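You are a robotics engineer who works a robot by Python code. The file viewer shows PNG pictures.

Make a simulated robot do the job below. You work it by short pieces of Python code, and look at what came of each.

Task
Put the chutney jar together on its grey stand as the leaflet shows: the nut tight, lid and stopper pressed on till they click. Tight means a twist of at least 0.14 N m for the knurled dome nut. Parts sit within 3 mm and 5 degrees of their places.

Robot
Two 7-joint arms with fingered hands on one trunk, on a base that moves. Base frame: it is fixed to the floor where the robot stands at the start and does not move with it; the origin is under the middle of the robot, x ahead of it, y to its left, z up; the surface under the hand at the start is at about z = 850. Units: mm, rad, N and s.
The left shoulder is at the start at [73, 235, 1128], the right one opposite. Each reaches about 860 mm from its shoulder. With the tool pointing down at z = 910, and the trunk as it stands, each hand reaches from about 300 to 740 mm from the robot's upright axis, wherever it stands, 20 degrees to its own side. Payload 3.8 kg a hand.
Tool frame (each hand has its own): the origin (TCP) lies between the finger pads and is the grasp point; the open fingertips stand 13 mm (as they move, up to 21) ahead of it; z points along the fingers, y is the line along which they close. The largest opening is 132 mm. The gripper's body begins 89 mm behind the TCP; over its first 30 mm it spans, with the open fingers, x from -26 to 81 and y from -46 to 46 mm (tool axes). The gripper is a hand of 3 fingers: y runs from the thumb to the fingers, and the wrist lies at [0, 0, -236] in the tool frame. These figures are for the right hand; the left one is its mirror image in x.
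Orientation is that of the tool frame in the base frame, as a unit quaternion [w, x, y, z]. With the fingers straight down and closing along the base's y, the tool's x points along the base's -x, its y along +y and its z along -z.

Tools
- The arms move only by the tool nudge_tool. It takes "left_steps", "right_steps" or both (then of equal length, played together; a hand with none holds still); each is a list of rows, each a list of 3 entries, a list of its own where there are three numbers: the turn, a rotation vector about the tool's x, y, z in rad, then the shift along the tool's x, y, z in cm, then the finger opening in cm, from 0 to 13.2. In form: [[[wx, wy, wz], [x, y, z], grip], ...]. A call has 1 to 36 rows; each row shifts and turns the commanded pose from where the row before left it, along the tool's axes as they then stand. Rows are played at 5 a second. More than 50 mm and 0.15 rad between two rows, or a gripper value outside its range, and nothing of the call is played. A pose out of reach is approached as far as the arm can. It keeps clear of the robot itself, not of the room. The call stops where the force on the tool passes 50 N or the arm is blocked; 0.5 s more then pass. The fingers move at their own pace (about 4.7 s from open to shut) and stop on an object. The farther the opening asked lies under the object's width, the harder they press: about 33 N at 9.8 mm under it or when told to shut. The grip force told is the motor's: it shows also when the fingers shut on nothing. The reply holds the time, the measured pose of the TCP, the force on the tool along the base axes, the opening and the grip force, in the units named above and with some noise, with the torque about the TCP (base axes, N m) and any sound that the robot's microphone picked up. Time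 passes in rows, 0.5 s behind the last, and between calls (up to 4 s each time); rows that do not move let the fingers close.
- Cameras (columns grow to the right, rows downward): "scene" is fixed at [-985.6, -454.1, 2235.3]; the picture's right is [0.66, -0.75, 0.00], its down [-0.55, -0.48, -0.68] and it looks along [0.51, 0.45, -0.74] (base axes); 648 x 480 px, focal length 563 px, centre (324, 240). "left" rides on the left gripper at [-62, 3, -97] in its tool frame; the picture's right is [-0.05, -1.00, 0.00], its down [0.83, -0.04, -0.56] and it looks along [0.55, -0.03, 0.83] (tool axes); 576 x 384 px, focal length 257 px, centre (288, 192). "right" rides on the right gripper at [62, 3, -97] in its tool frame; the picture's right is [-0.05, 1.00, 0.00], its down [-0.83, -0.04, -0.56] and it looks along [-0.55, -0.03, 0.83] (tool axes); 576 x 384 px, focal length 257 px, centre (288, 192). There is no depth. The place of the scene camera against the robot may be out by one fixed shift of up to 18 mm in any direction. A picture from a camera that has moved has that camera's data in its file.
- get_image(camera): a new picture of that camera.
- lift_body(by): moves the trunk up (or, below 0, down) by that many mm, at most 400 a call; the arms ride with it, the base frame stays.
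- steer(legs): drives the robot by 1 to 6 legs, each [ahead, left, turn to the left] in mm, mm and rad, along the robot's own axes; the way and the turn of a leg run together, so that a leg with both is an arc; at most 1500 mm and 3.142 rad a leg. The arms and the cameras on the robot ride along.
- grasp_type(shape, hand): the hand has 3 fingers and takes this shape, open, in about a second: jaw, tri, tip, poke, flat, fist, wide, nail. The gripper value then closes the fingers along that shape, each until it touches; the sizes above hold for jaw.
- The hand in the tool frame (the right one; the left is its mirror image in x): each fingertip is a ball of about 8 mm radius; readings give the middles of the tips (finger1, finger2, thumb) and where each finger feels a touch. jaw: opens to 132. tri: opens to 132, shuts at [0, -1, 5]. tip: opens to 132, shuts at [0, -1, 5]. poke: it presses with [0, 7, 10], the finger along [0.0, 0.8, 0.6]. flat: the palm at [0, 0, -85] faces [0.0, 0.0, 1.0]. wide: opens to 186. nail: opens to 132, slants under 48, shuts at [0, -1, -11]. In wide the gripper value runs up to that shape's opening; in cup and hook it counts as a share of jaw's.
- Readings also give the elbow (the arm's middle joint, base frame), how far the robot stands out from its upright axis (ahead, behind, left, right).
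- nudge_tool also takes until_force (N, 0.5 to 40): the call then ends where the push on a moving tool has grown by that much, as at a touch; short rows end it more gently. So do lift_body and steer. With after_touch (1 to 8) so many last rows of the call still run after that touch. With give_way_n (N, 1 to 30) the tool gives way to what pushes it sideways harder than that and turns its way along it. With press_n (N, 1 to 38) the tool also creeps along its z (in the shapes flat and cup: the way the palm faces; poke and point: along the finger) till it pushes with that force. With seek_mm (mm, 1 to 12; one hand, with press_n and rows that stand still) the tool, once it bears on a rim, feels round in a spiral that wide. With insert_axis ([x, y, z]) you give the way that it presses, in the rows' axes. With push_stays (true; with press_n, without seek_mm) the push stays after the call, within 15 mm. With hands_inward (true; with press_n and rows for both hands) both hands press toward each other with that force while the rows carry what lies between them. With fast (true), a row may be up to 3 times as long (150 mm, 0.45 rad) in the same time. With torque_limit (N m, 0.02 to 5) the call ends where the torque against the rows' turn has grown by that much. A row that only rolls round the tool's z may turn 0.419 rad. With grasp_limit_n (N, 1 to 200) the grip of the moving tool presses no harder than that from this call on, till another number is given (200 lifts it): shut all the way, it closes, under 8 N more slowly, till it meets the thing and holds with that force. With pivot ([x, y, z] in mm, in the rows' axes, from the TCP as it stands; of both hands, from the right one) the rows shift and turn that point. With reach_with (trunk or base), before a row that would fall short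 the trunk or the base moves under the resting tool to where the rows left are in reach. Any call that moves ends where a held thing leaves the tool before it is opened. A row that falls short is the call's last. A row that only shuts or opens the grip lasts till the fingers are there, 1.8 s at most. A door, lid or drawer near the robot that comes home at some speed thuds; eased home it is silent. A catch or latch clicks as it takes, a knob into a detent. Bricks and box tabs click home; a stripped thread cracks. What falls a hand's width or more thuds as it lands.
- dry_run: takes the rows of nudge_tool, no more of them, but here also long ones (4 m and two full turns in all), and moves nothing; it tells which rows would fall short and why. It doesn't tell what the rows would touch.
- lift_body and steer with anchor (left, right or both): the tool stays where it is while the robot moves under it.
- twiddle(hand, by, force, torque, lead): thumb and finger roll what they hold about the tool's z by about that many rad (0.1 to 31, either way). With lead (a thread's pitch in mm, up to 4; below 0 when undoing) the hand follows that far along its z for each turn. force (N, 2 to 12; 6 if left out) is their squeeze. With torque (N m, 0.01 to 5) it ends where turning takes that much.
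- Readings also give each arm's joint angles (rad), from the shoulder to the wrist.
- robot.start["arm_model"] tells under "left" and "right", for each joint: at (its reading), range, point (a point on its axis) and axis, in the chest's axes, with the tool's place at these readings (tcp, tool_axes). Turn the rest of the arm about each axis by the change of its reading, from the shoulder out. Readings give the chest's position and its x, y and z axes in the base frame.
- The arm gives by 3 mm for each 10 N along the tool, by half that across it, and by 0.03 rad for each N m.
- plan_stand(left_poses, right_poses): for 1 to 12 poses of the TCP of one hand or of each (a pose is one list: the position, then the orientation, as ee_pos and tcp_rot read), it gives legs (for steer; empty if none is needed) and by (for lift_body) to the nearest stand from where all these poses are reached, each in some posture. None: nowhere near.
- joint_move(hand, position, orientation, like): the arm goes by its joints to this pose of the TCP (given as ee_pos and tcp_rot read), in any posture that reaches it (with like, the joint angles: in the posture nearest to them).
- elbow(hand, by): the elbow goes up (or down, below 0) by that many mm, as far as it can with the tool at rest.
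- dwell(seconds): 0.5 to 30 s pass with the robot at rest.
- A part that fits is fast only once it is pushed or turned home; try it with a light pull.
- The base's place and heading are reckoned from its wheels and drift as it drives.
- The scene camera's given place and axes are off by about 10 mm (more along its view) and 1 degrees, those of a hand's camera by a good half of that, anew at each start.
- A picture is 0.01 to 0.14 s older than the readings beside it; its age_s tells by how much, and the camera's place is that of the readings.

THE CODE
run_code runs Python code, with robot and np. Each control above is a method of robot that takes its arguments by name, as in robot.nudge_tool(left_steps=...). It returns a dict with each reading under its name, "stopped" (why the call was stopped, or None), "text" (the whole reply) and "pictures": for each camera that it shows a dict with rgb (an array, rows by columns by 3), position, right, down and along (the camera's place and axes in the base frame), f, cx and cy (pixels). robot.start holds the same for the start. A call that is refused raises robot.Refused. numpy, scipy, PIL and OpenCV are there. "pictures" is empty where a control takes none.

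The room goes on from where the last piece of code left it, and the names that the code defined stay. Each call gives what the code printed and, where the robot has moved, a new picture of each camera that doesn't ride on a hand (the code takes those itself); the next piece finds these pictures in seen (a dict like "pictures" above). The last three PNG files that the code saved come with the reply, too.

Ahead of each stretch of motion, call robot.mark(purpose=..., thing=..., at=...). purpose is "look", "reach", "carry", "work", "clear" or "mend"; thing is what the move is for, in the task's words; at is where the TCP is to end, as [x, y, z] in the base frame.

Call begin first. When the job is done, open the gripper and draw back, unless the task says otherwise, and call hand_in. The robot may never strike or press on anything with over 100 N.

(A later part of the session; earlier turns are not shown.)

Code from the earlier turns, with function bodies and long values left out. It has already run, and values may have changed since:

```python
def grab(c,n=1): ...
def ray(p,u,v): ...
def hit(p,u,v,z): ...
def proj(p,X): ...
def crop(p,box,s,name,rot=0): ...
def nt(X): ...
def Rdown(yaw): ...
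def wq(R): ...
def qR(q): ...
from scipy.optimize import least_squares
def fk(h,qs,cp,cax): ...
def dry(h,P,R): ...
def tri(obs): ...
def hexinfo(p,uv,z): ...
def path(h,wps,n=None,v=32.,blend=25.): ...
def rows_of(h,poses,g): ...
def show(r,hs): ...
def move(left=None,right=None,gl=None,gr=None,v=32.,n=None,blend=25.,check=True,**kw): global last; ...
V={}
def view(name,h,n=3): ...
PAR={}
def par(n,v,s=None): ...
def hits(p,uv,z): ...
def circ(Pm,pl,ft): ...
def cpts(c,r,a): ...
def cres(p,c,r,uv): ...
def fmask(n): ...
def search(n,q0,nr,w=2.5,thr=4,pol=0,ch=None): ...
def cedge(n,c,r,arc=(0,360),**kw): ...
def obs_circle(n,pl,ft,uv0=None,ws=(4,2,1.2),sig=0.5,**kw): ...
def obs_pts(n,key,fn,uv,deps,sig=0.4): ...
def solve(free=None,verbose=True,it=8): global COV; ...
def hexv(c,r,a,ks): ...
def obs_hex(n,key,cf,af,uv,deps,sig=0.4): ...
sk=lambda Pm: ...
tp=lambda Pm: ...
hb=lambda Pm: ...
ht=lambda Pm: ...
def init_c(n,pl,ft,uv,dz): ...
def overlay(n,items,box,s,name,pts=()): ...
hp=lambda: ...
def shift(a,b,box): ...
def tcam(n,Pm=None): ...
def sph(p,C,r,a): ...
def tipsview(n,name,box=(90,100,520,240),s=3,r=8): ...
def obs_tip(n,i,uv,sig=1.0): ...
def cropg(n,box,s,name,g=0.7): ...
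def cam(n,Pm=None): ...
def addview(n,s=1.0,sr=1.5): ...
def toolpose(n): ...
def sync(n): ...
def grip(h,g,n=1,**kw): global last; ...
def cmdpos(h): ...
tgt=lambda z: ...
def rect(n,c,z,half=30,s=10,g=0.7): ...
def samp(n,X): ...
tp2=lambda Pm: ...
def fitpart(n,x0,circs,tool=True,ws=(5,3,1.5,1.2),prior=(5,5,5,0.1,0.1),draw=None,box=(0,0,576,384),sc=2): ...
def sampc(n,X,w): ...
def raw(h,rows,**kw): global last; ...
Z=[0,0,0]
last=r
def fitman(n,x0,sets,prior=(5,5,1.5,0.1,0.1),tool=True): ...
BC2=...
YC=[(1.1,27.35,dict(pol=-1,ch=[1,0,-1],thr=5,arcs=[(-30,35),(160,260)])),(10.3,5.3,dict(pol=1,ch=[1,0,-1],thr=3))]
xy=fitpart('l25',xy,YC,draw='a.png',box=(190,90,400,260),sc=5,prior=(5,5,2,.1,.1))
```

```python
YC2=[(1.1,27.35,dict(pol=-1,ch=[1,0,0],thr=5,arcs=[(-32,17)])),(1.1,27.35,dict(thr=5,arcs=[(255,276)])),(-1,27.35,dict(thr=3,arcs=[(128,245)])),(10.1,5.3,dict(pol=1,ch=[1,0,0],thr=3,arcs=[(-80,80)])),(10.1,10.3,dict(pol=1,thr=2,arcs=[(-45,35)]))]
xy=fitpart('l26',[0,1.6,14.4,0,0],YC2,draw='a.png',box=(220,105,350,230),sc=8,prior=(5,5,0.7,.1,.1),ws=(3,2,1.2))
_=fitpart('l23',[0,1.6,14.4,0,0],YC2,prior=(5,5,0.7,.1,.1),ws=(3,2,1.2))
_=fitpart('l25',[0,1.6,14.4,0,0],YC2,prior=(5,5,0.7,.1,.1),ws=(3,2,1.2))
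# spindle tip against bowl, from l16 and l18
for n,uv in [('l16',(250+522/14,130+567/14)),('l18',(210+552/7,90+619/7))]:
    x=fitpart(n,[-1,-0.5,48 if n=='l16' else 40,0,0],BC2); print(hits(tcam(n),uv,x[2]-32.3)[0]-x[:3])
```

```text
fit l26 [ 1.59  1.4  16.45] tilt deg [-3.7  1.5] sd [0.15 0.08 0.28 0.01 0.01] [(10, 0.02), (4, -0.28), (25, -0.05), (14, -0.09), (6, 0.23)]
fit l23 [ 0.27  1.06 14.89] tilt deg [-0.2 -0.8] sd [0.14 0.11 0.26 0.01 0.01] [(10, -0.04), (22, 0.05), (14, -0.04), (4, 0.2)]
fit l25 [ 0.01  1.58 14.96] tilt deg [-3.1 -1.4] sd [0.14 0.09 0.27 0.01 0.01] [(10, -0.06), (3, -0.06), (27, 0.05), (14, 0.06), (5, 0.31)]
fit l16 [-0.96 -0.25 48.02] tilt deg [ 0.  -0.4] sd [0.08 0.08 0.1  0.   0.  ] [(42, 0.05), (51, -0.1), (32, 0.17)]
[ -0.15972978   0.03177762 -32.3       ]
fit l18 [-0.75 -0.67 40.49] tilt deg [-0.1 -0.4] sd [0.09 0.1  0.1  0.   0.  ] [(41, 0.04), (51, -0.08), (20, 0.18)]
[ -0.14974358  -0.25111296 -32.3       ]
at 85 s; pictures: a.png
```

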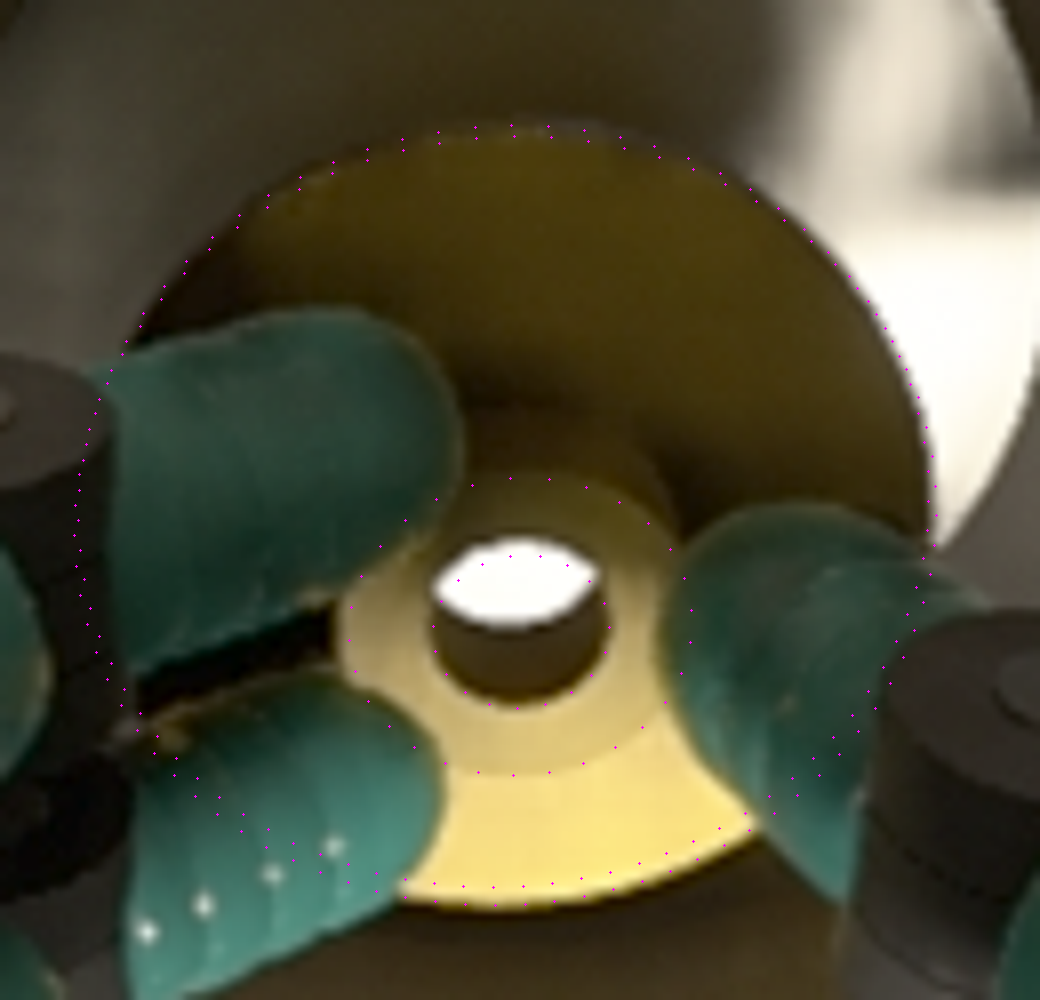

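```python
print(hits(tcam('l26'),(220+510/8,105+616/8),16.3))
raw('left',[[Z,[-0.17,0.01,0.08],0],[Z,[0,0,0.15],0],[Z,[0,0,0.2],0],[Z,[0,0,0.3],0],[Z,[0,0,0.4],0],[Z,[0,0,0.35],0],[Z,[0,0,0.25],0],[Z,[0,0,0.2],0],[Z,[0,0,0.2],0],[Z,[0,0,0.25],0]],until_force=1.5)
view('l27','left'); addview('l27')
xb4=fitpart('l27',[0.5,1.8,last['left_ee_pos'][2]-913,0,0],BC2,draw='b.png')
xy=fitpart('l27',xy,YC2,draw='a.png',box=(220,105,350,230),sc=8,prior=(5,5,0.7,.1,.1),ws=(3,2,1.2))
```

```text
[[ 6.07347499  1.26075302 16.3       ]]
t 87.6 stopped stopped in row 9 (left hand): the force on the tool changed by as much as was asked; the commanded pose now lies on the row's line, as far along as the tool got
  left pos [606.1, 78.8, 946.8] cmd [606.7  79.4 948. ] rot [-0.002, 0.245, 0.97, -0.001] F [-0.6, 0.7, -0.3] T [0.0, -0.01, -0.01] w 11.7 gf 6.4
    tips [[-11.5, 12.6, 4.9], [12.3, 14.0, 4.7], [-0.1, -14.8, 4.4]] elbow [518.2, 362.0, 1142.5] t=526 q [1.827, 0.897, -1.124, 1.852, -1.482, 1.693, -0.7]
  > left_touch: [[-8.6, 8.3, 6.0], [8.5, 8.9, 6.1], [0.1, -8.0, 5.8]]
  > left joints allow a turn about the tool's z of: [2.269, -3.665]
  > stopped in row 9 (left hand): the force on the tool changed by as much as was asked; the commanded pose now lies on the row's line, as far along as the tool got
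l27 cam [ 662.8   54.  1044.7] mount [-61.3   4.8 -98.1]
fit l27 [-1.37  2.13 31.68] tilt deg [ 0.9 -2.3] sd [0.1  0.12 0.1  0.   0.  ] [(24, -0.07), (43, 0.03), (11, 0.04)]
fit l27 [ 1.39  1.19 16.13] tilt deg [-0.6  0.7] sd [0.18 0.1  0.32 0.01 0.01] [(10, 0.0), (4, -0.36), (21, 0.02), (9, 0.31), (6, 0.02)]
at 88 s; pictures: scene, b.png, a.png
```

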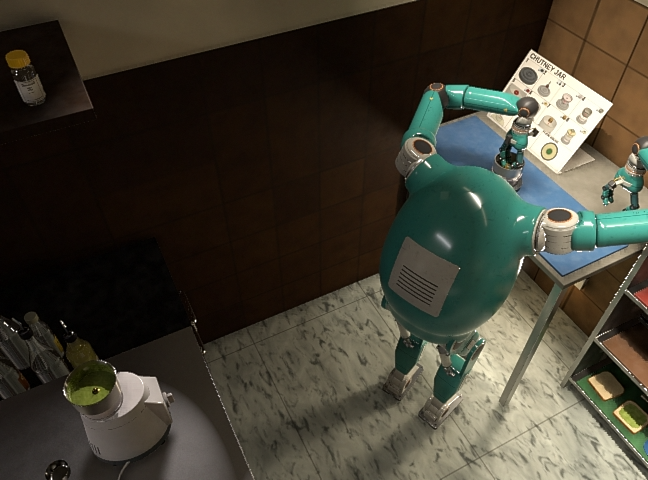

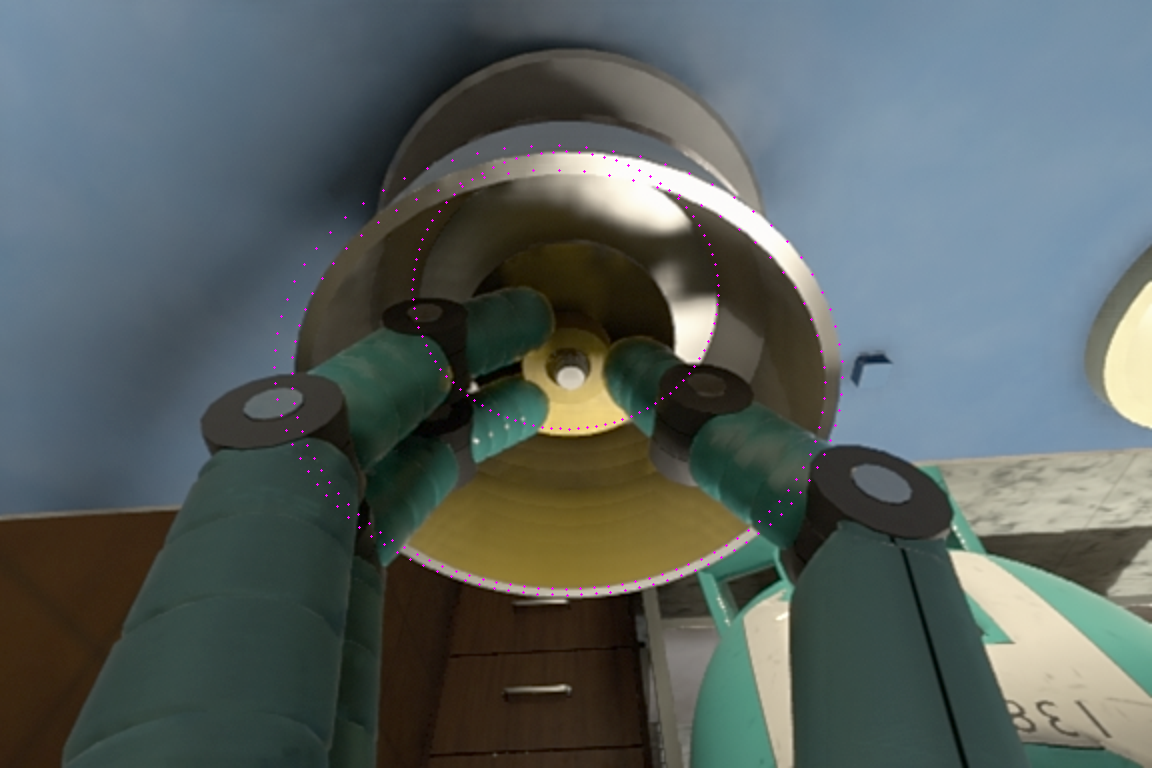

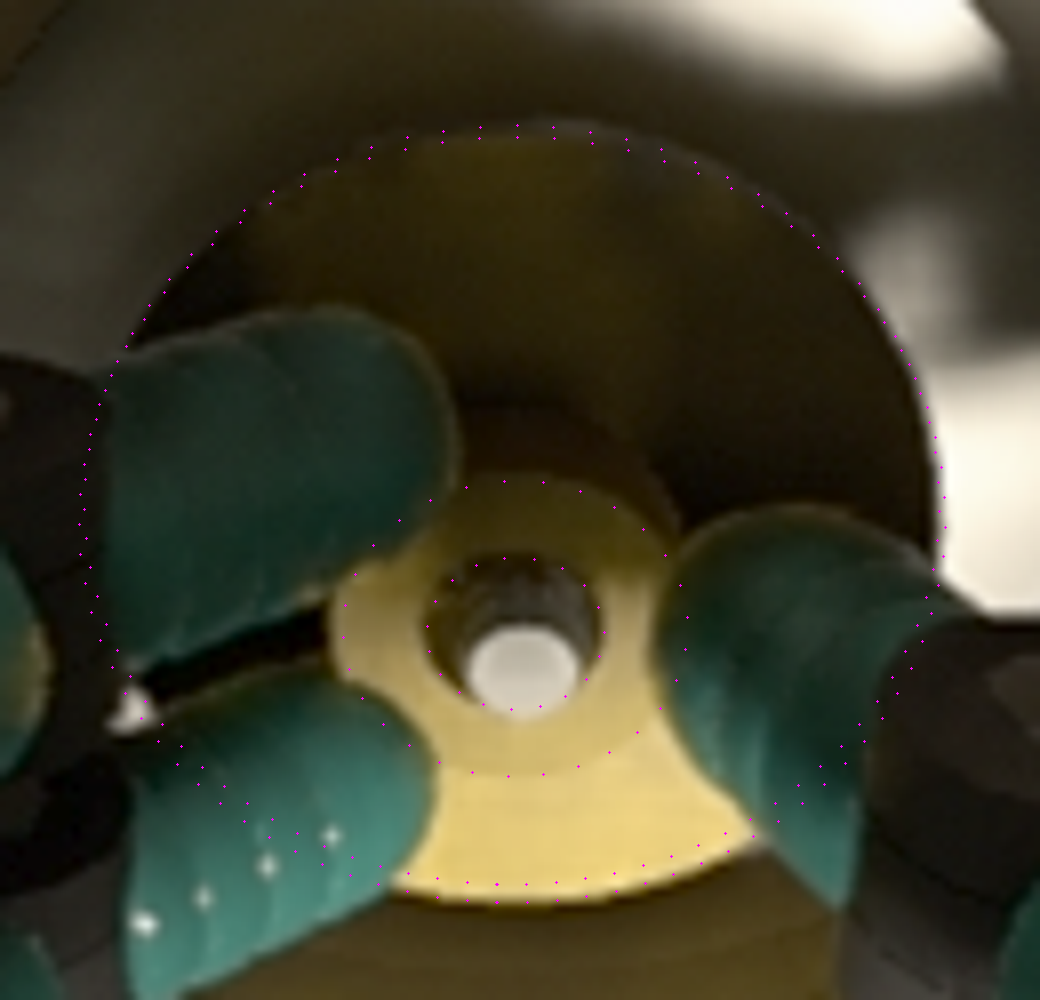

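```python
xb4=fitpart('l27',[0.5,0.5,33.8,0,0],BC2); print(hits(tcam('l27'),(220+522/8,105+670/8),xb4[2]-32.3), hits(tcam('l27'),(220+513/8,105+632/8),5.8))
raw('left',[[Z,[-0.02,-0.05,0.03],0],[Z,[0,-0.01,0.12],0],[Z,[0,0,0.15],0],[Z,[0,0,0.15],0],[Z,[0,0,0.2],0],[Z,[0,0,0.2],0]],until_force=3.5)
view('l28','left'); addview('l28')
xb4=fitpart('l28',[0.8,1,last['left_ee_pos'][2]-913,0,0],BC2,draw='b.png')
xy=fitpart('l28',xy,YC2,draw='a.png',box=(220,105,350,230),sc=8,prior=(5,5,0.7,.1,.1),ws=(3,2,1.2))
```

```text
fit l27 [ 1.7   1.13 34.14] tilt deg [-0.2 -0.4] sd [0.13 0.1  0.11 0.   0.  ] [(38, 0.06), (51, -0.09), (11, 0.12)]
[[1.04257129 0.73700159 1.84344847]] [[0.89383869 1.2750487  5.8       ]]
t 89.0 stopped stopped in row 4 (left hand): the force on the tool changed by as much as was asked; the commanded pose now lies on the row's line, as far along as the tool got
  left pos [608.0, 79.5, 945.9] cmd [606.3  79.1 946. ] rot [-0.002, 0.245, 0.97, -0.001] F [-0.8, -0.7, -0.2] T [0.0, 0.0, -0.01] w 11.9 gf 6.0
    tips [[-11.5, 12.6, 4.9], [12.3, 14.0, 4.7], [-0.1, -14.8, 4.4]] elbow [517.2, 361.7, 1143.1] t=526 q [1.827, 0.895, -1.124, 1.848, -1.482, 1.695, -0.702]
  > left_touch: [[-7.7, 7.9, 5.8], [7.7, 8.0, 6.2], [-0.2, -7.4, 6.8]]
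  > left joints allow a turn about the tool's z of: [2.269, -3.665]
  > stopped in row 4 (left hand): the force on the tool changed by as much as was asked; the commanded pose now lies on the row's line, as far along as the tool got
l28 cam [ 663.5   52.6 1045.1] mount [-61.3   2.4 -99.4]
fit l28 [-0.41  1.47 32.12] tilt deg [ 1.3 -1.8] sd [0.11 0.12 0.1  0.   0.  ] [(23, 0.02), (45, -0.08), (13, -0.44)]
fit l28 [ 1.6   1.15 16.15] tilt deg [-0.2  0.3] sd [0.16 0.09 0.29 0.01 0.01] [(10, 0.01), (4, -0.31), (17, 0.03), (10, 0.07), (6, -0.11)]
at 89 s; pictures: scene, b.png, a.png
```

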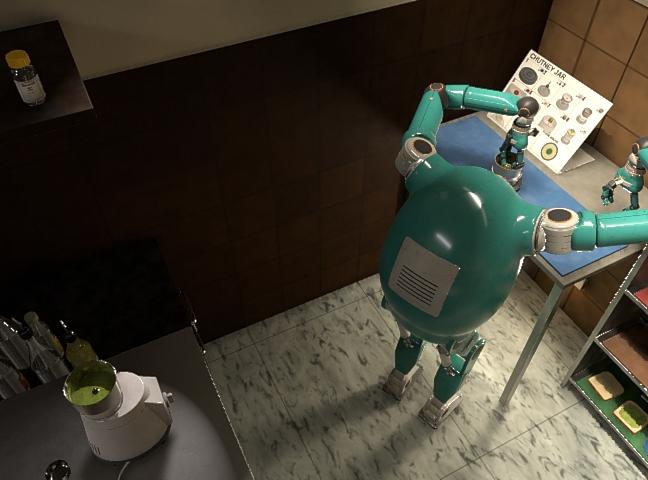

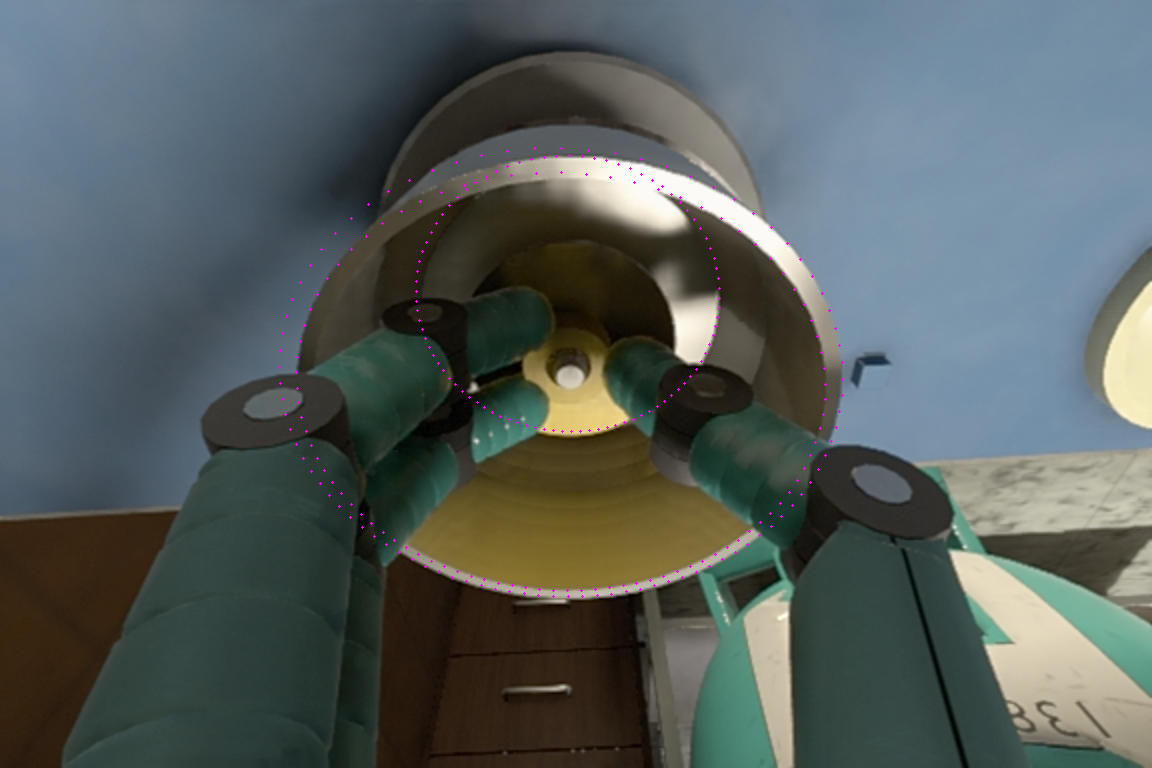

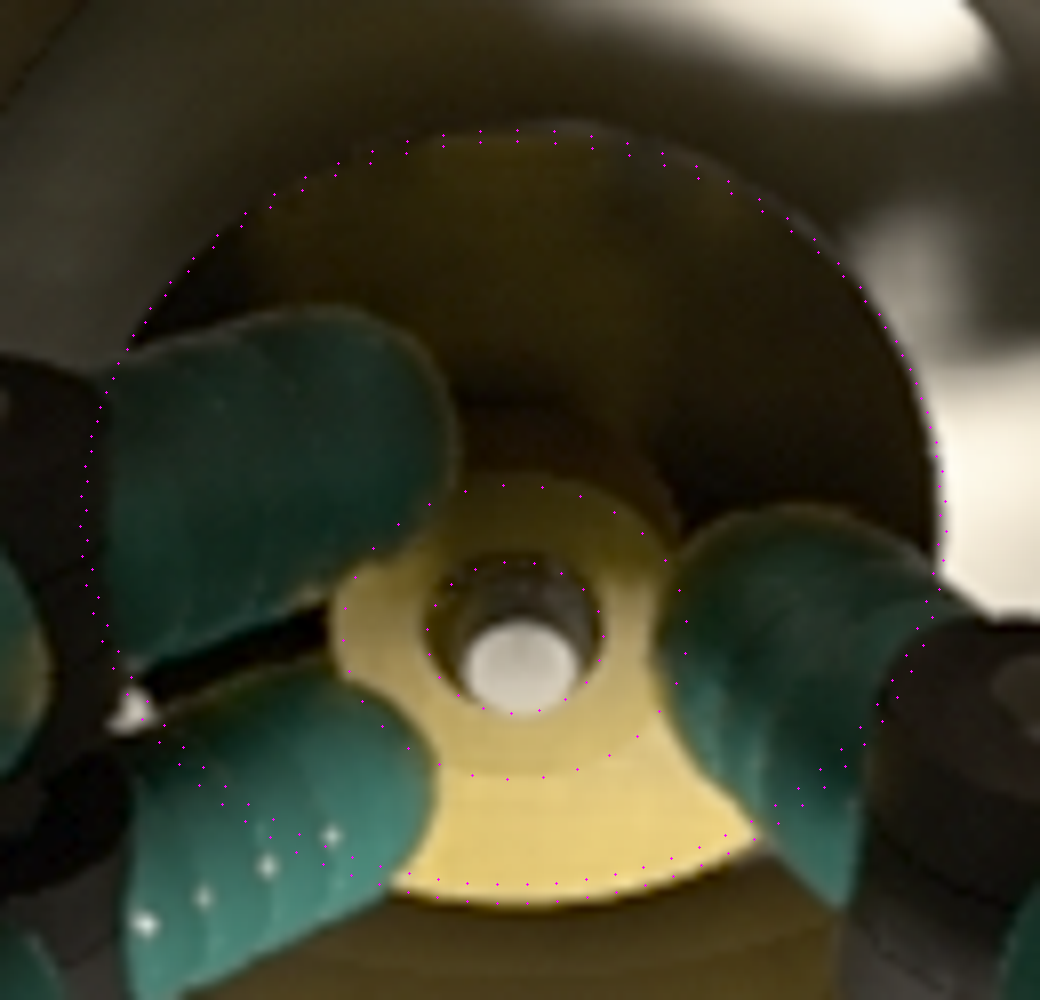

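```python
for nm,b in dict(cube=(422,170,452,200),stand=(240,15,340,45),white=(250,52,330,70),rim=(240,70,340,92),lid=(535,130,576,215),rimfar=(240,285,330,305),tip=(276,180,296,198)).items(): print(nm,shift(V['l27'],V['l28'],b))
for n,x0 in [('l26',[-1,2,51.3]),('l27',[1.7,1,34.1]),('l28',[2.5,0.5,34.1])]: fitpart(n,x0+[0,0],BC2,ws=(3,1.5,1.2))
for n,x0 in [('l18',[0,-1,88]),('l26',[-1,2,99]),('l27',[1.7,1,82]),('l28',[2.5,0.5,82])]: fitpart(n,x0+[0,0],[(16.3,65,dict(pol=-1,ch=[1,0,-1],thr=2,arcs=[(112,250)]))],prior=(5,5,.3,.002,.002))
cropg('r6',(280,185,350,265),12,'a.png',0.5); cropg('l7',(260,165,315,250),12,'b.png',0.5); cropg('l22',(255,140,305,195),16,'c.png',0.5)
```

```text
cube [-0.09520324  0.6639648 ]
stand [0.15652081 1.3920316 ]
white [-0.44191447  1.4037952 ]
rim [0.43874532 2.1217313 ]
lid [-0.22234753  0.5321022 ]
rimfar [0.46776465 0.570653  ]
tip [-0.37287658 -0.29816234]
fit l26 [-1.14  1.89 51.39] tilt deg [ 0.  -0.5] sd [0.08 0.09 0.11 0.   0.  ] [(41, 0.07), (50, -0.11), (31, 0.06)]
fit l27 [ 1.69  1.14 34.14] tilt deg [-0.2 -0.4] sd [0.12 0.1  0.11 0.   0.  ] [(38, 0.05), (51, -0.1), (11, 0.12)]
fit l28 [ 2.53  0.61 34.41] tilt deg [-0.1 -0.2] sd [0.15 0.12 0.13 0.   0.  ] [(36, 0.06), (49, -0.1), (10, 0.09)]
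fit l18 [-0.44 -1.6  88.06] tilt deg [0. 0.] sd [0.07 0.1  0.28 0.   0.  ] [(31, -0.08)]
fit l26 [-0.77  1.03 99.04] tilt deg [0. 0.] sd [0.07 0.1  0.28 0.   0.  ] [(33, 0.04)]
fit l27 [ 2.07  0.25 82.09] tilt deg [0. 0.] sd [0.07 0.09 0.28 0.   0.  ] [(33, -0.06)]
fit l28 [ 2.69 -0.01 82.3 ] tilt deg [0. 0.] sd [0.07 0.09 0.37 0.   0.  ] [(34, -0.08)]
at 89 s; pictures: a.png, b.png, c.png
```

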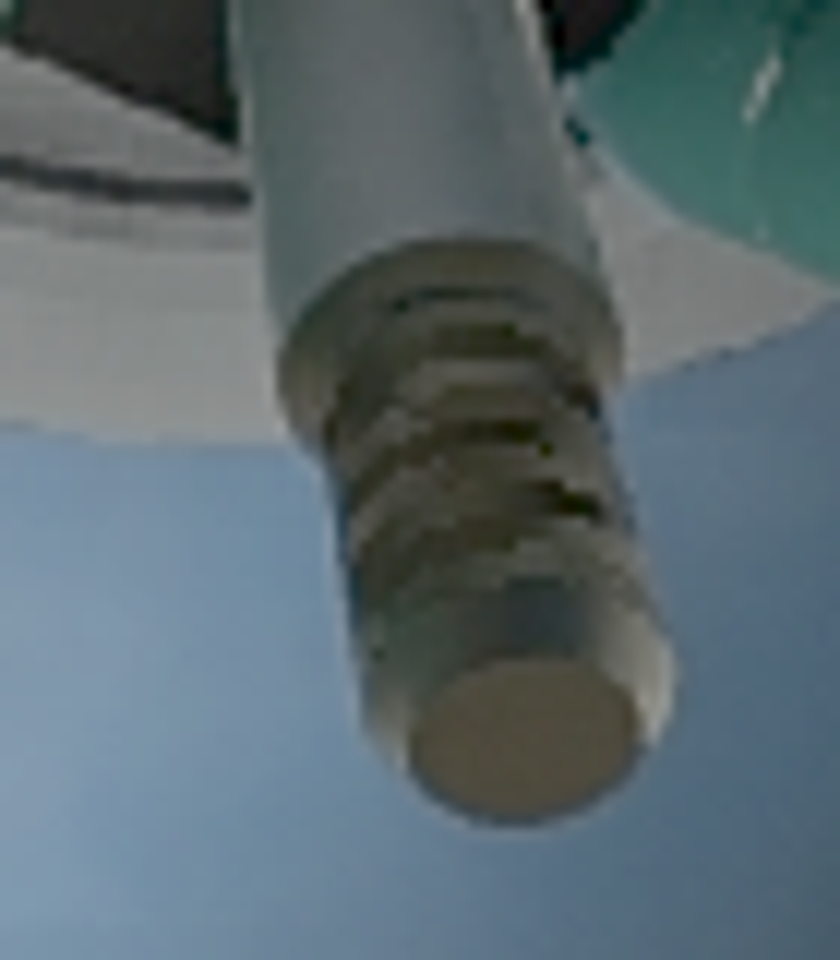

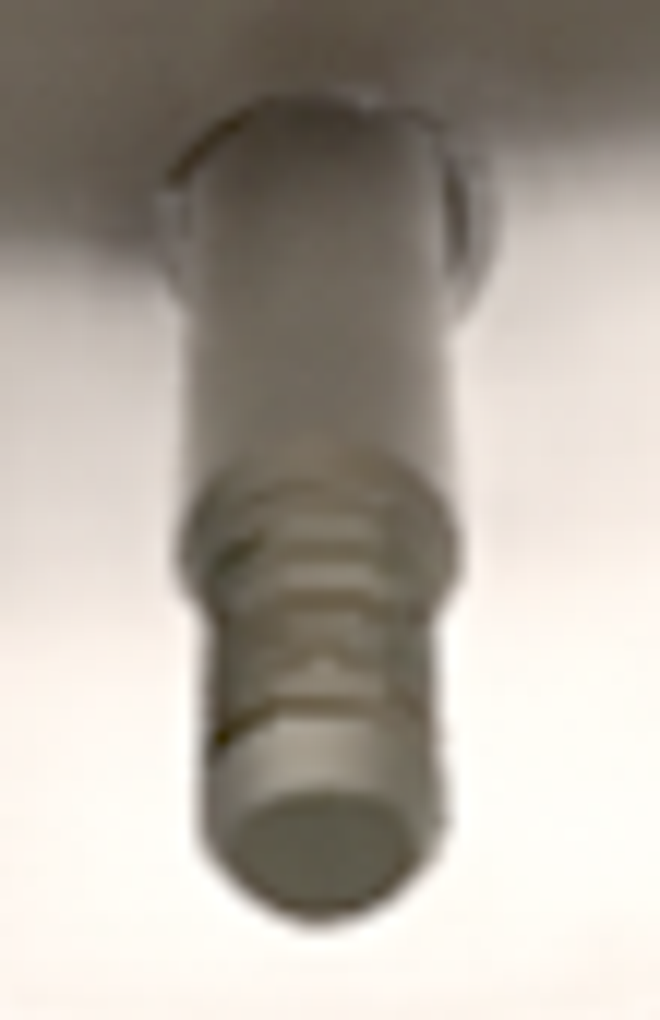

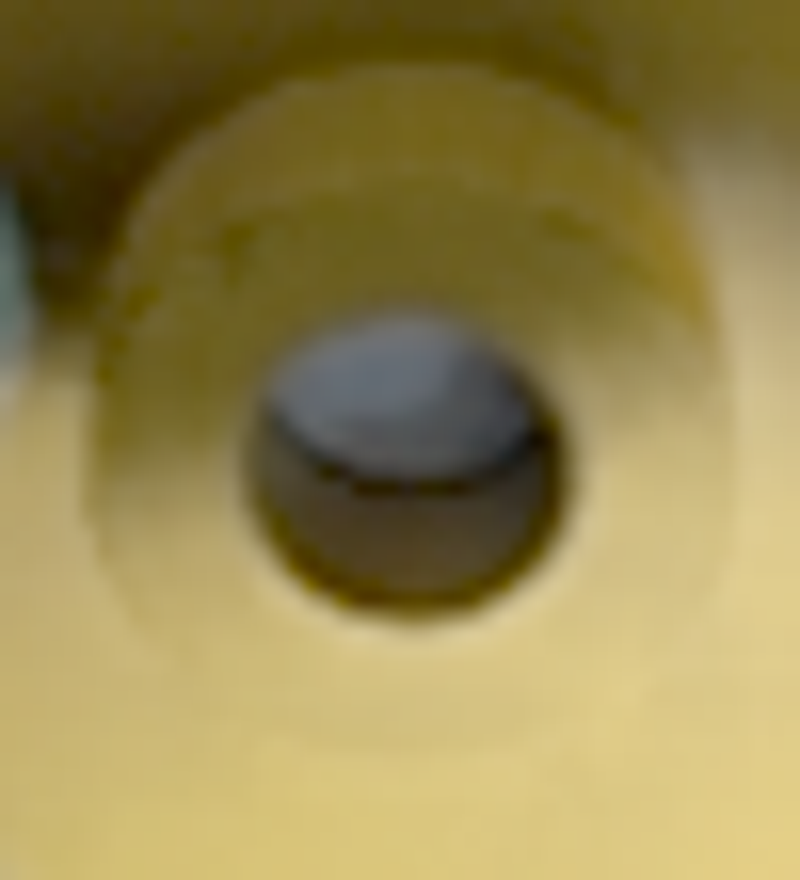

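```python
SC=[(16.3,65,dict(pol=-1,ch=[1,0,-1],thr=2,arcs=[(112,250)]))]
def blade_state(n,xb0):
    view(n,'left'); addview(n)
    b=fitpart(n,xb0,BC2,ws=(4,3,1.5,1.2)); fitpart(n,[b[0],b[1],b[2]+48,0,0],SC,prior=(5,5,.3,.002,.002))
    fitpart(n,[b[0]-0.5,b[1],b[2]-32.3,0,0],[(0,3.1,dict(pol=-1,ch=[0,0,1],thr=5))],prior=(5,5,.01,.002,.002),ws=(3,2,1.2))
    fitpart(n,xy,YC2,draw='a.png',box=(220,105,350,230),sc=8,prior=(5,5,0.7,.1,.1),ws=(3,2,1.2)); return b
raw('left',[[Z,[0.07,-0.02,-0.03],0],[Z,[0.07,-0.02,0],0]])
xb4=blade_state('l29',[1.2,1,34.5,0,0])
```

```text
t 89.6 stopped None
  left pos [605.0, 79.4, 947.5] cmd [605.3  79.1 946. ] rot [-0.002, 0.245, 0.97, -0.001] F [0.3, -0.2, 0.4] T [-0.03, 0.01, 0.01] w 11.8 gf 6.4
    tips [[-11.5, 12.6, 4.9], [12.3, 14.0, 4.7], [-0.1, -14.8, 4.4]] elbow [515.6, 364.3, 1143.8] t=527 q [1.827, 0.897, -1.124, 1.855, -1.482, 1.693, -0.698]
  > left_touch: [[-8.1, 7.8, 6.0], [8.1, 9.0, 6.3], [0.1, -8.3, 5.4]]
  > left joints allow a turn about the tool's z of: [2.269, -3.665]
l29 cam [ 662.8   52.7 1044.4] mount [-63.2   3.7 -97.1]
fit l29 [ 1.03  1.26 34.14] tilt deg [-0.2 -0.4] sd [0.11 0.1  0.1  0.   0.  ] [(38, 0.01), (51, -0.08), (14, 0.17)]
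fit l29 [ 1.53  0.43 82.2 ] tilt deg [0. 0.] sd [0.06 0.09 0.28 0.   0.  ] [(32, 0.02)]
fit l29 [0.78 0.64 1.84] tilt deg [-0. -0.] sd [0.07 0.07 0.01 0.   0.  ] [(30, -0.06)]
fit l29 [ 1.14  1.36 15.92] tilt deg [-1.9 -0.3] sd [0.18 0.09 0.31 0.01 0.01] [(10, 0.02), (4, -0.22), (20, -0.09), (11, 0.12), (6, -0.02)]
at 90 s; pictures: scene, a.png
```

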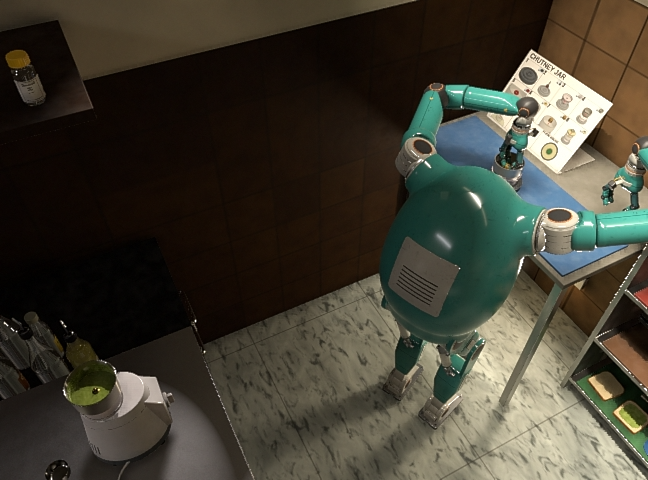

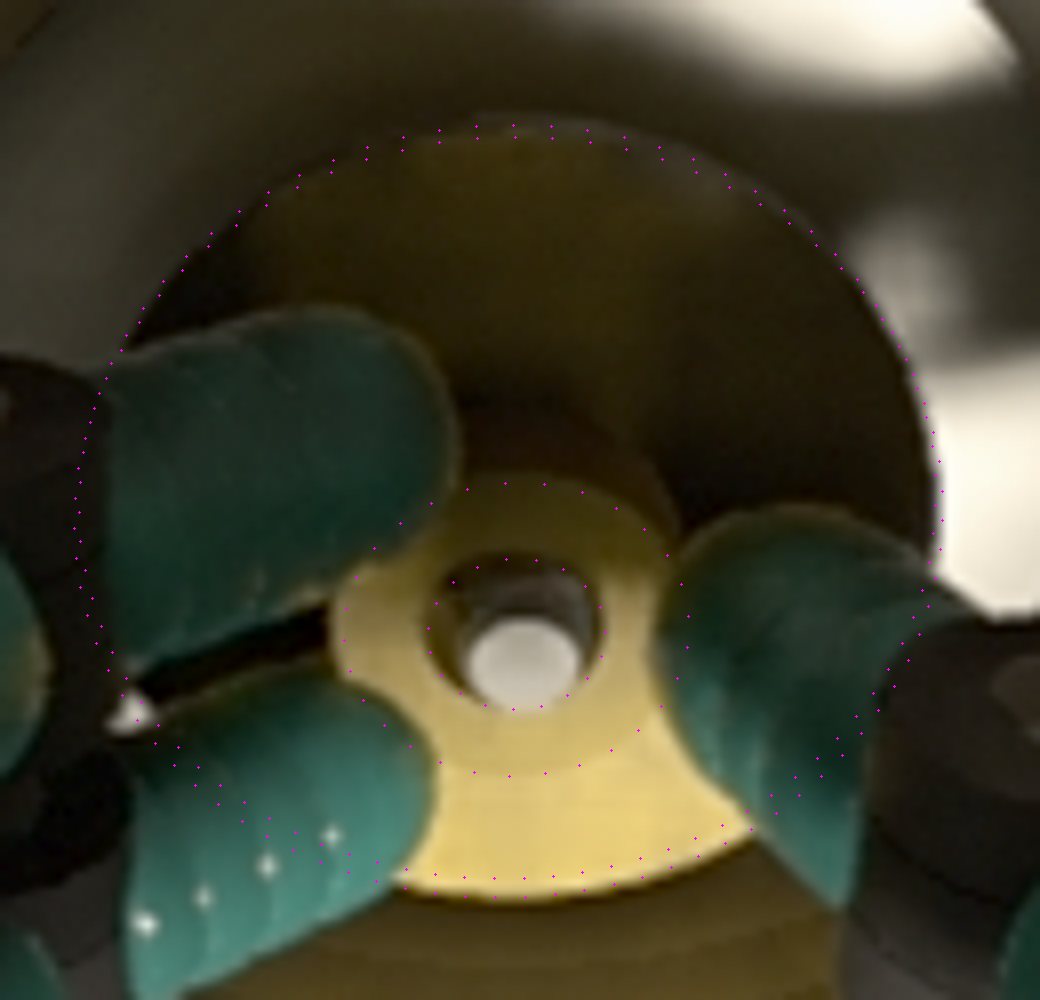

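```python
def fitring(p,axis_xy,uv,x0):
    s=least_squares(lambda x:cres(p,np.array([axis_xy[0],axis_xy[1],x[0]]),x[1],np.array(uv,float)),x0); return s.x.round(2),s.fun.round(1)
cropg('r4',(290,195,345,270),14,'a.png',0.45)
print('l7 shoulder',fitring(cam('l7'),hits(cam('l7'),(260+322/12,165+858/12),945.5)[0],np.array([(178,550),(465,550),(322,447),(220,480),(425,480)])/12+[260,165],[930,5]))
print('r8 shoulder',fitring(cam('r8'),PAR['spin2'],np.array([(408,830),(632,820),(520,735),(440,765),(605,765)])/8+[250,105],[930,5]),tp2(PAR))
print('r4 shoulder',fitring(cam('r4'),PAR['spin'],np.array([(615,660),(760,655),(688,602),(635,620),(742,620)])/5+[180,90],[910,5]),tp(PAR))
c=[-0.35,3.23]
print('hole top',fitring(tcam('l22'),c,np.array([(243,470),(577,470),(410,620),(405,305)])/16+[255,140],[18,5]))
print('hole bottom',hits(tcam('l22'),np.array([(415,490)])/16+[255,140],28),hits(tcam('l22'),np.array([(415,490)])/16+[255,140],30))
```

```text
l7 shoulder (array([931.28,   4.84]), array([ 0.3, -0.2,  0. ,  0.1, -0.2]))
r8 shoulder (array([931.31,   5.01]), array([-0. , -0.1, -0. , -0.2,  0.4])) [[604.30744476  81.23638331 945.40621068]]
r4 shoulder (array([910.97,   5.01]), array([ 0.4, -0.3, -0. , -0.1, -0. ])) [[734.08908761  52.06336864 924.85146678]]
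hole top (array([18.37,  5.53]), array([-0.4, -0.2,  0.4,  0.3]))
hole bottom [[ 5.74078271  2.88836045 28.        ]] [[ 6.82205215  2.87212688 30.        ]]
at 90 s; pictures: a.png
```

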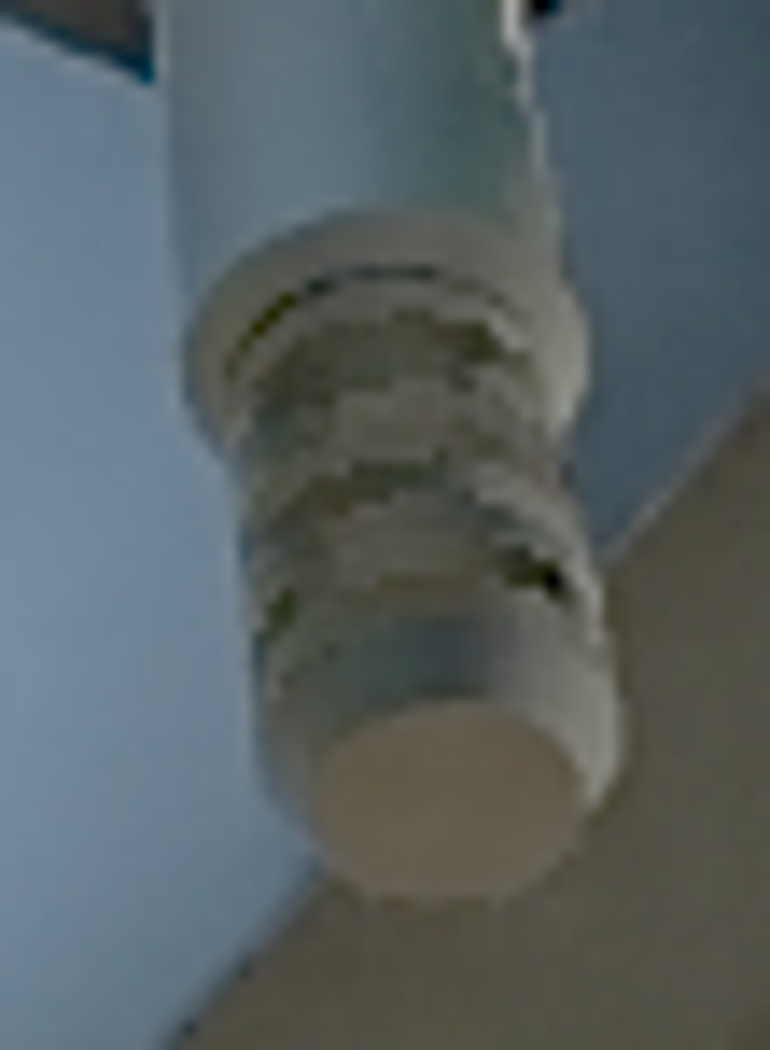

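```python
raw('left',[[Z,[0,0,-0.15],0],[Z,[0,-0.05,0],0]])
xb4=blade_state('l30',[1.0,1.5,35.5,0,0])
```

```text
t 90.1 stopped None
  left pos [604.0, 79.4, 947.3] cmd [605.   79.1 948. ] rot [-0.002, 0.245, 0.97, -0.001] F [0.6, -0.2, 0.2] T [0.0, 0.03, -0.01] w 11.8 gf 6.2
    tips [[-11.5, 12.6, 4.9], [12.3, 14.0, 4.7], [-0.1, -14.8, 4.4]] elbow [515.9, 362.4, 1145.0] t=526 q [1.829, 0.899, -1.122, 1.861, -1.48, 1.695, -0.693]
  > left_touch: [[-7.7, 8.2, 6.3], [8.2, 9.0, 6.3], [0.5, -7.6, 6.3]]
  > left joints allow a turn about the tool's z of: [2.269, -3.665]
l30 cam [ 662.9   53.7 1045.9] mount [-63.7   5.1 -98.8]
fit l30 [-0.14  1.74 35.19] tilt deg [-0.1 -0.3] sd [0.11 0.1  0.1  0.   0.  ] [(40, 0.0), (51, -0.07), (14, 0.21)]
fit l30 [ 0.18  1.1  83.22] tilt deg [0. 0.] sd [0.07 0.09 0.27 0.   0.  ] [(33, -0.06)]
fit l30 [-0.33  1.17  2.89] tilt deg [0. 0.] sd [0.08 0.07 0.01 0.   0.  ] [(30, 0.19)]
fit l30 [ 1.29  1.31 16.46] tilt deg [-1.2  0.2] sd [0.18 0.09 0.3  0.01 0.01] [(10, -0.02), (4, -0.25), (21, -0.03), (14, -0.1), (6, 0.28)]
at 90 s; pictures: scene, a.png
```

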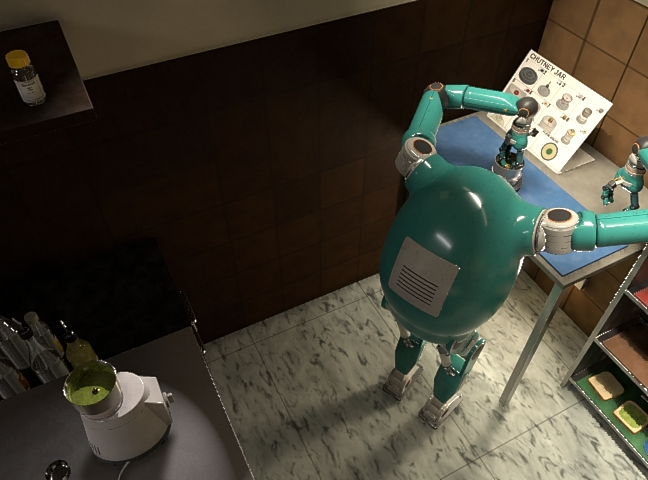

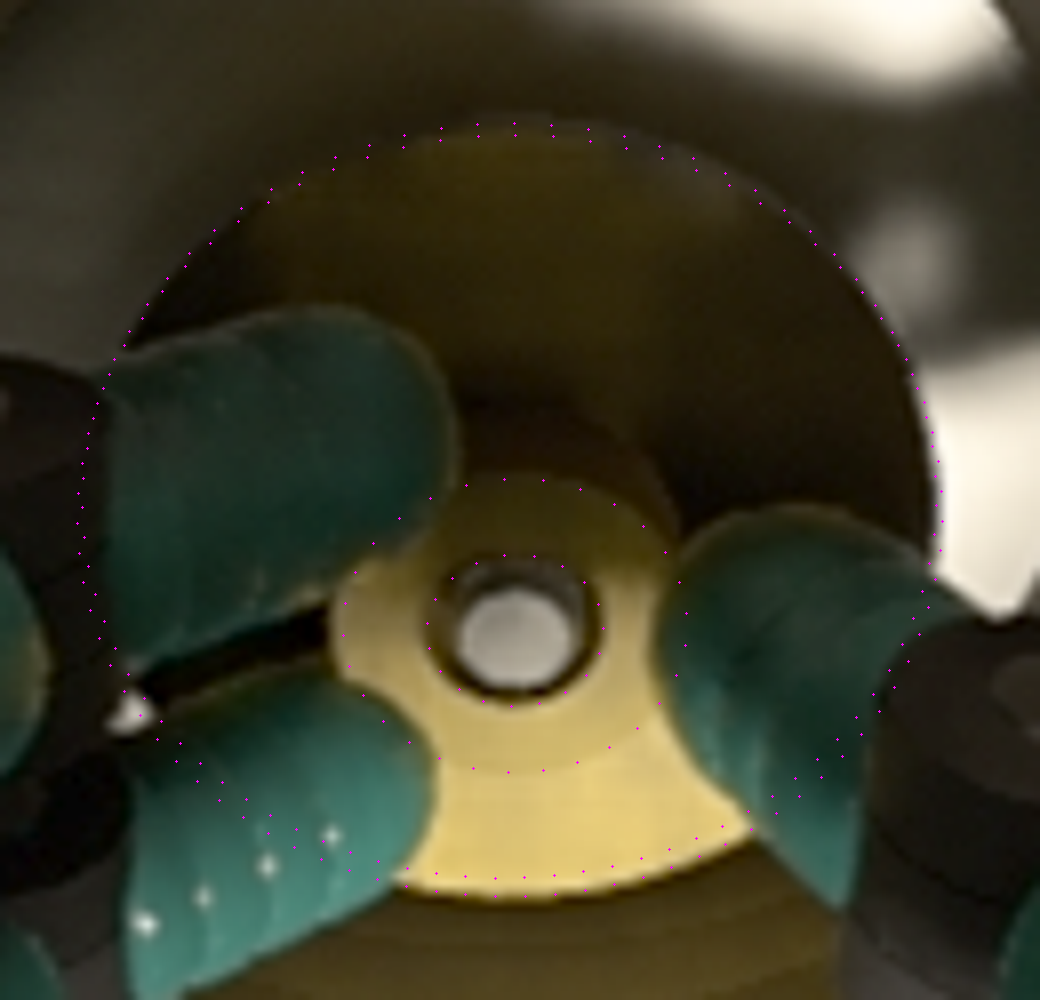

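```python
raw('left',[[Z,[0,-0.01,0.1],0],[Z,[0,0,0.1],0],[Z,[0,0,0.1],0],[Z,[0,0,0.15],0],[Z,[0,0,0.2],0],[Z,[0,0,0.2],0]],until_force=3)
xb4=blade_state('l31',[0.8,1.5,last['left_ee_pos'][2]-912.5,0,0])
```

```text
t 91.7 stopped None
  left pos [604.4, 78.6, 939.8] cmd [604.9  78.4 939. ] rot [-0.002, 0.245, 0.97, -0.001] F [-0.9, -0.4, -0.4] T [0.03, -0.01, 0.0] w 11.3 gf 5.1
    tips [[-11.5, 12.6, 4.9], [12.6, 12.8, 4.6], [-0.1, -14.8, 4.4]] elbow [518.1, 362.8, 1139.5] t=527 q [1.817, 0.895, -1.129, 1.861, -1.494, 1.684, -0.693]
  > left_touch: [[-7.8, 7.8, 5.5], [7.6, 7.7, 6.9], [0.1, -9.0, 5.9]]
  > left joints allow a turn about the tool's z of: [2.269, -3.665]
l31 cam [ 661.7   52.8 1038.8] mount [-62.3   4.2 -99.2]
fit l31 [ 0.34  1.93 27.46] tilt deg [-0.1 -0.4] sd [0.1  0.09 0.09 0.   0.  ] [(43, 0.08), (50, -0.13), (12, 0.07)]
fit l31 [ 0.77  1.18 75.59] tilt deg [0. 0.] sd [0.07 0.09 0.29 0.   0.  ] [(33, -0.05)]
fit l31 [-0.06  1.32 -4.84] tilt deg [ 0. -0.] sd [0.13 0.09 0.01 0.   0.  ] [(28, -0.53)]
fit l31 [ 1.16  1.23 16.48] tilt deg [-3.2 -2. ] sd [0.2  0.1  0.37 0.01 0.01] [(10, -0.04), (4, -0.23), (15, -0.11), (9, 0.08), (5, -0.1)]
at 92 s; pictures: scene, a.png
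```

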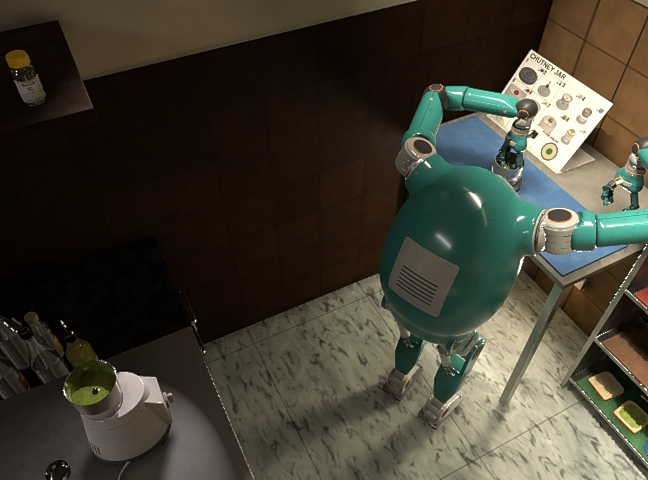

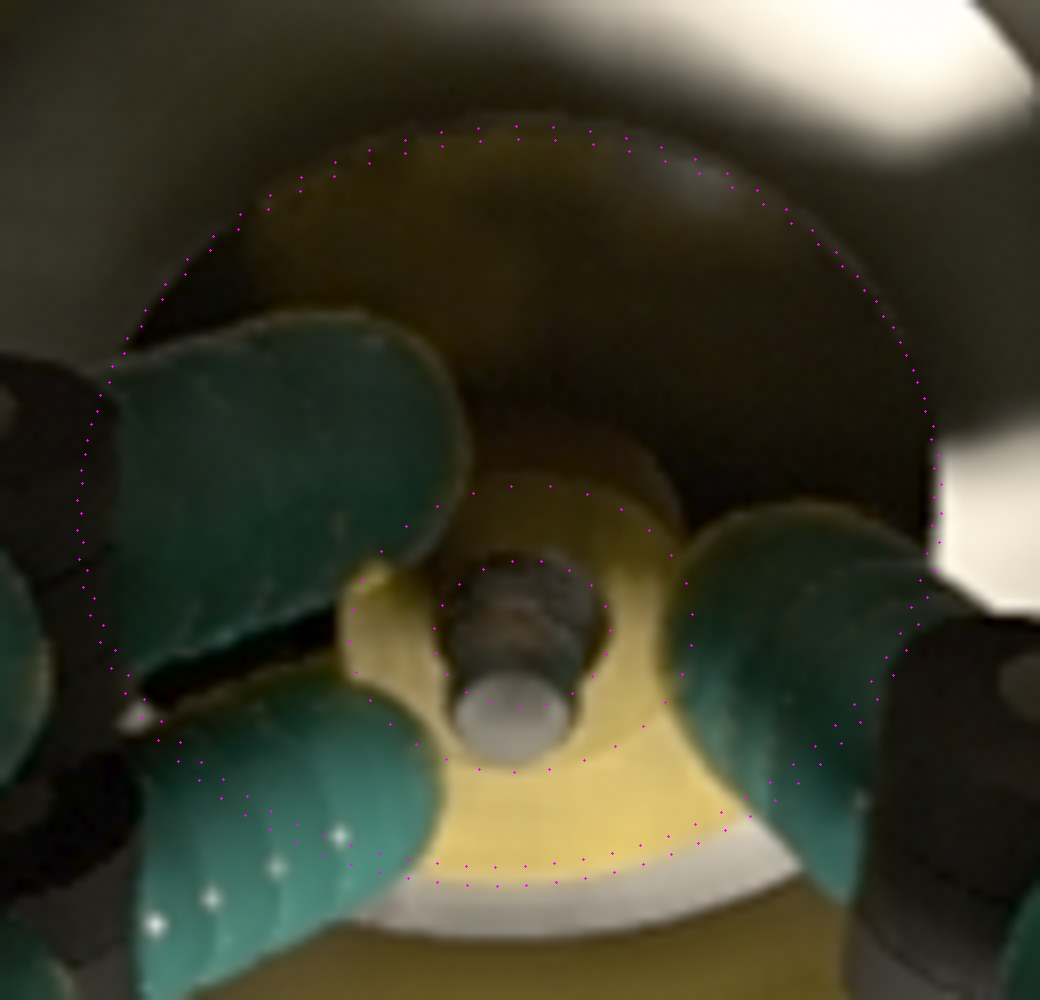

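```python
robot.mark(purpose="clear",thing="yellow blade",at=[700,250,990])
raw('left',[[Z,Z,1.9]])
view('l32','left'); addview('l32')
xb4=fitpart('l32',xb4,BC2,ws=(3,1.5,1.2))
xy2=fitpart('l32',[0.5,1.4,21.5,0,0],YC2,draw='a.png',box=(220,105,350,230),sc=8,prior=(0.7,0.7,5,.02,.02),ws=(4,2,1.2))
cropg('r15',(265,75,335,140),14,'b.png',0.6); cropg('r9',(150,165,205,220),16,'c.png',0.6)
```

```text
t 92.7 stopped None
  left pos [604.3, 78.7, 940.2] cmd [604.7  78.8 939.3] rot [-0.002, 0.245, 0.97, -0.001] F [0.4, 0.4, 0.3] T [0.03, 0.01, 0.0] w 17.8 gf 0.0
    tips [[-12.3, 16.3, 5.1], [12.8, 16.8, 6.7], [-0.5, -18.7, 4.2]] elbow [518.1, 362.8, 1139.5] t=527 q [1.817, 0.897, -1.127, 1.862, -1.492, 1.684, -0.693]
  > left_mean force: [0.07, 0.23, -0.17]
  > right_mean force: [-0.09, 0.03, 0.07]
  > left joints allow a turn about the tool's z of: [2.269, -3.665]
l32 cam [ 661.6   52.9 1039.2] mount [-62.3   4.2 -99.2]
fit l32 [ 0.17  1.94 27.91] tilt deg [-0.2 -0.4] sd [0.09 0.09 0.08 0.   0.  ] [(42, 0.12), (51, -0.17), (14, 0.17)]
fit l32 [ 1.02  1.28 19.53] tilt deg [-0.6  0.9] sd [0.27 0.12 0.46 0.01 0.01] [(11, 0.04), (3, -0.35), (12, 0.15), (11, 0.01), (4, 0.1)]
at 93 s; pictures: scene, a.png, b.png, c.png
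```

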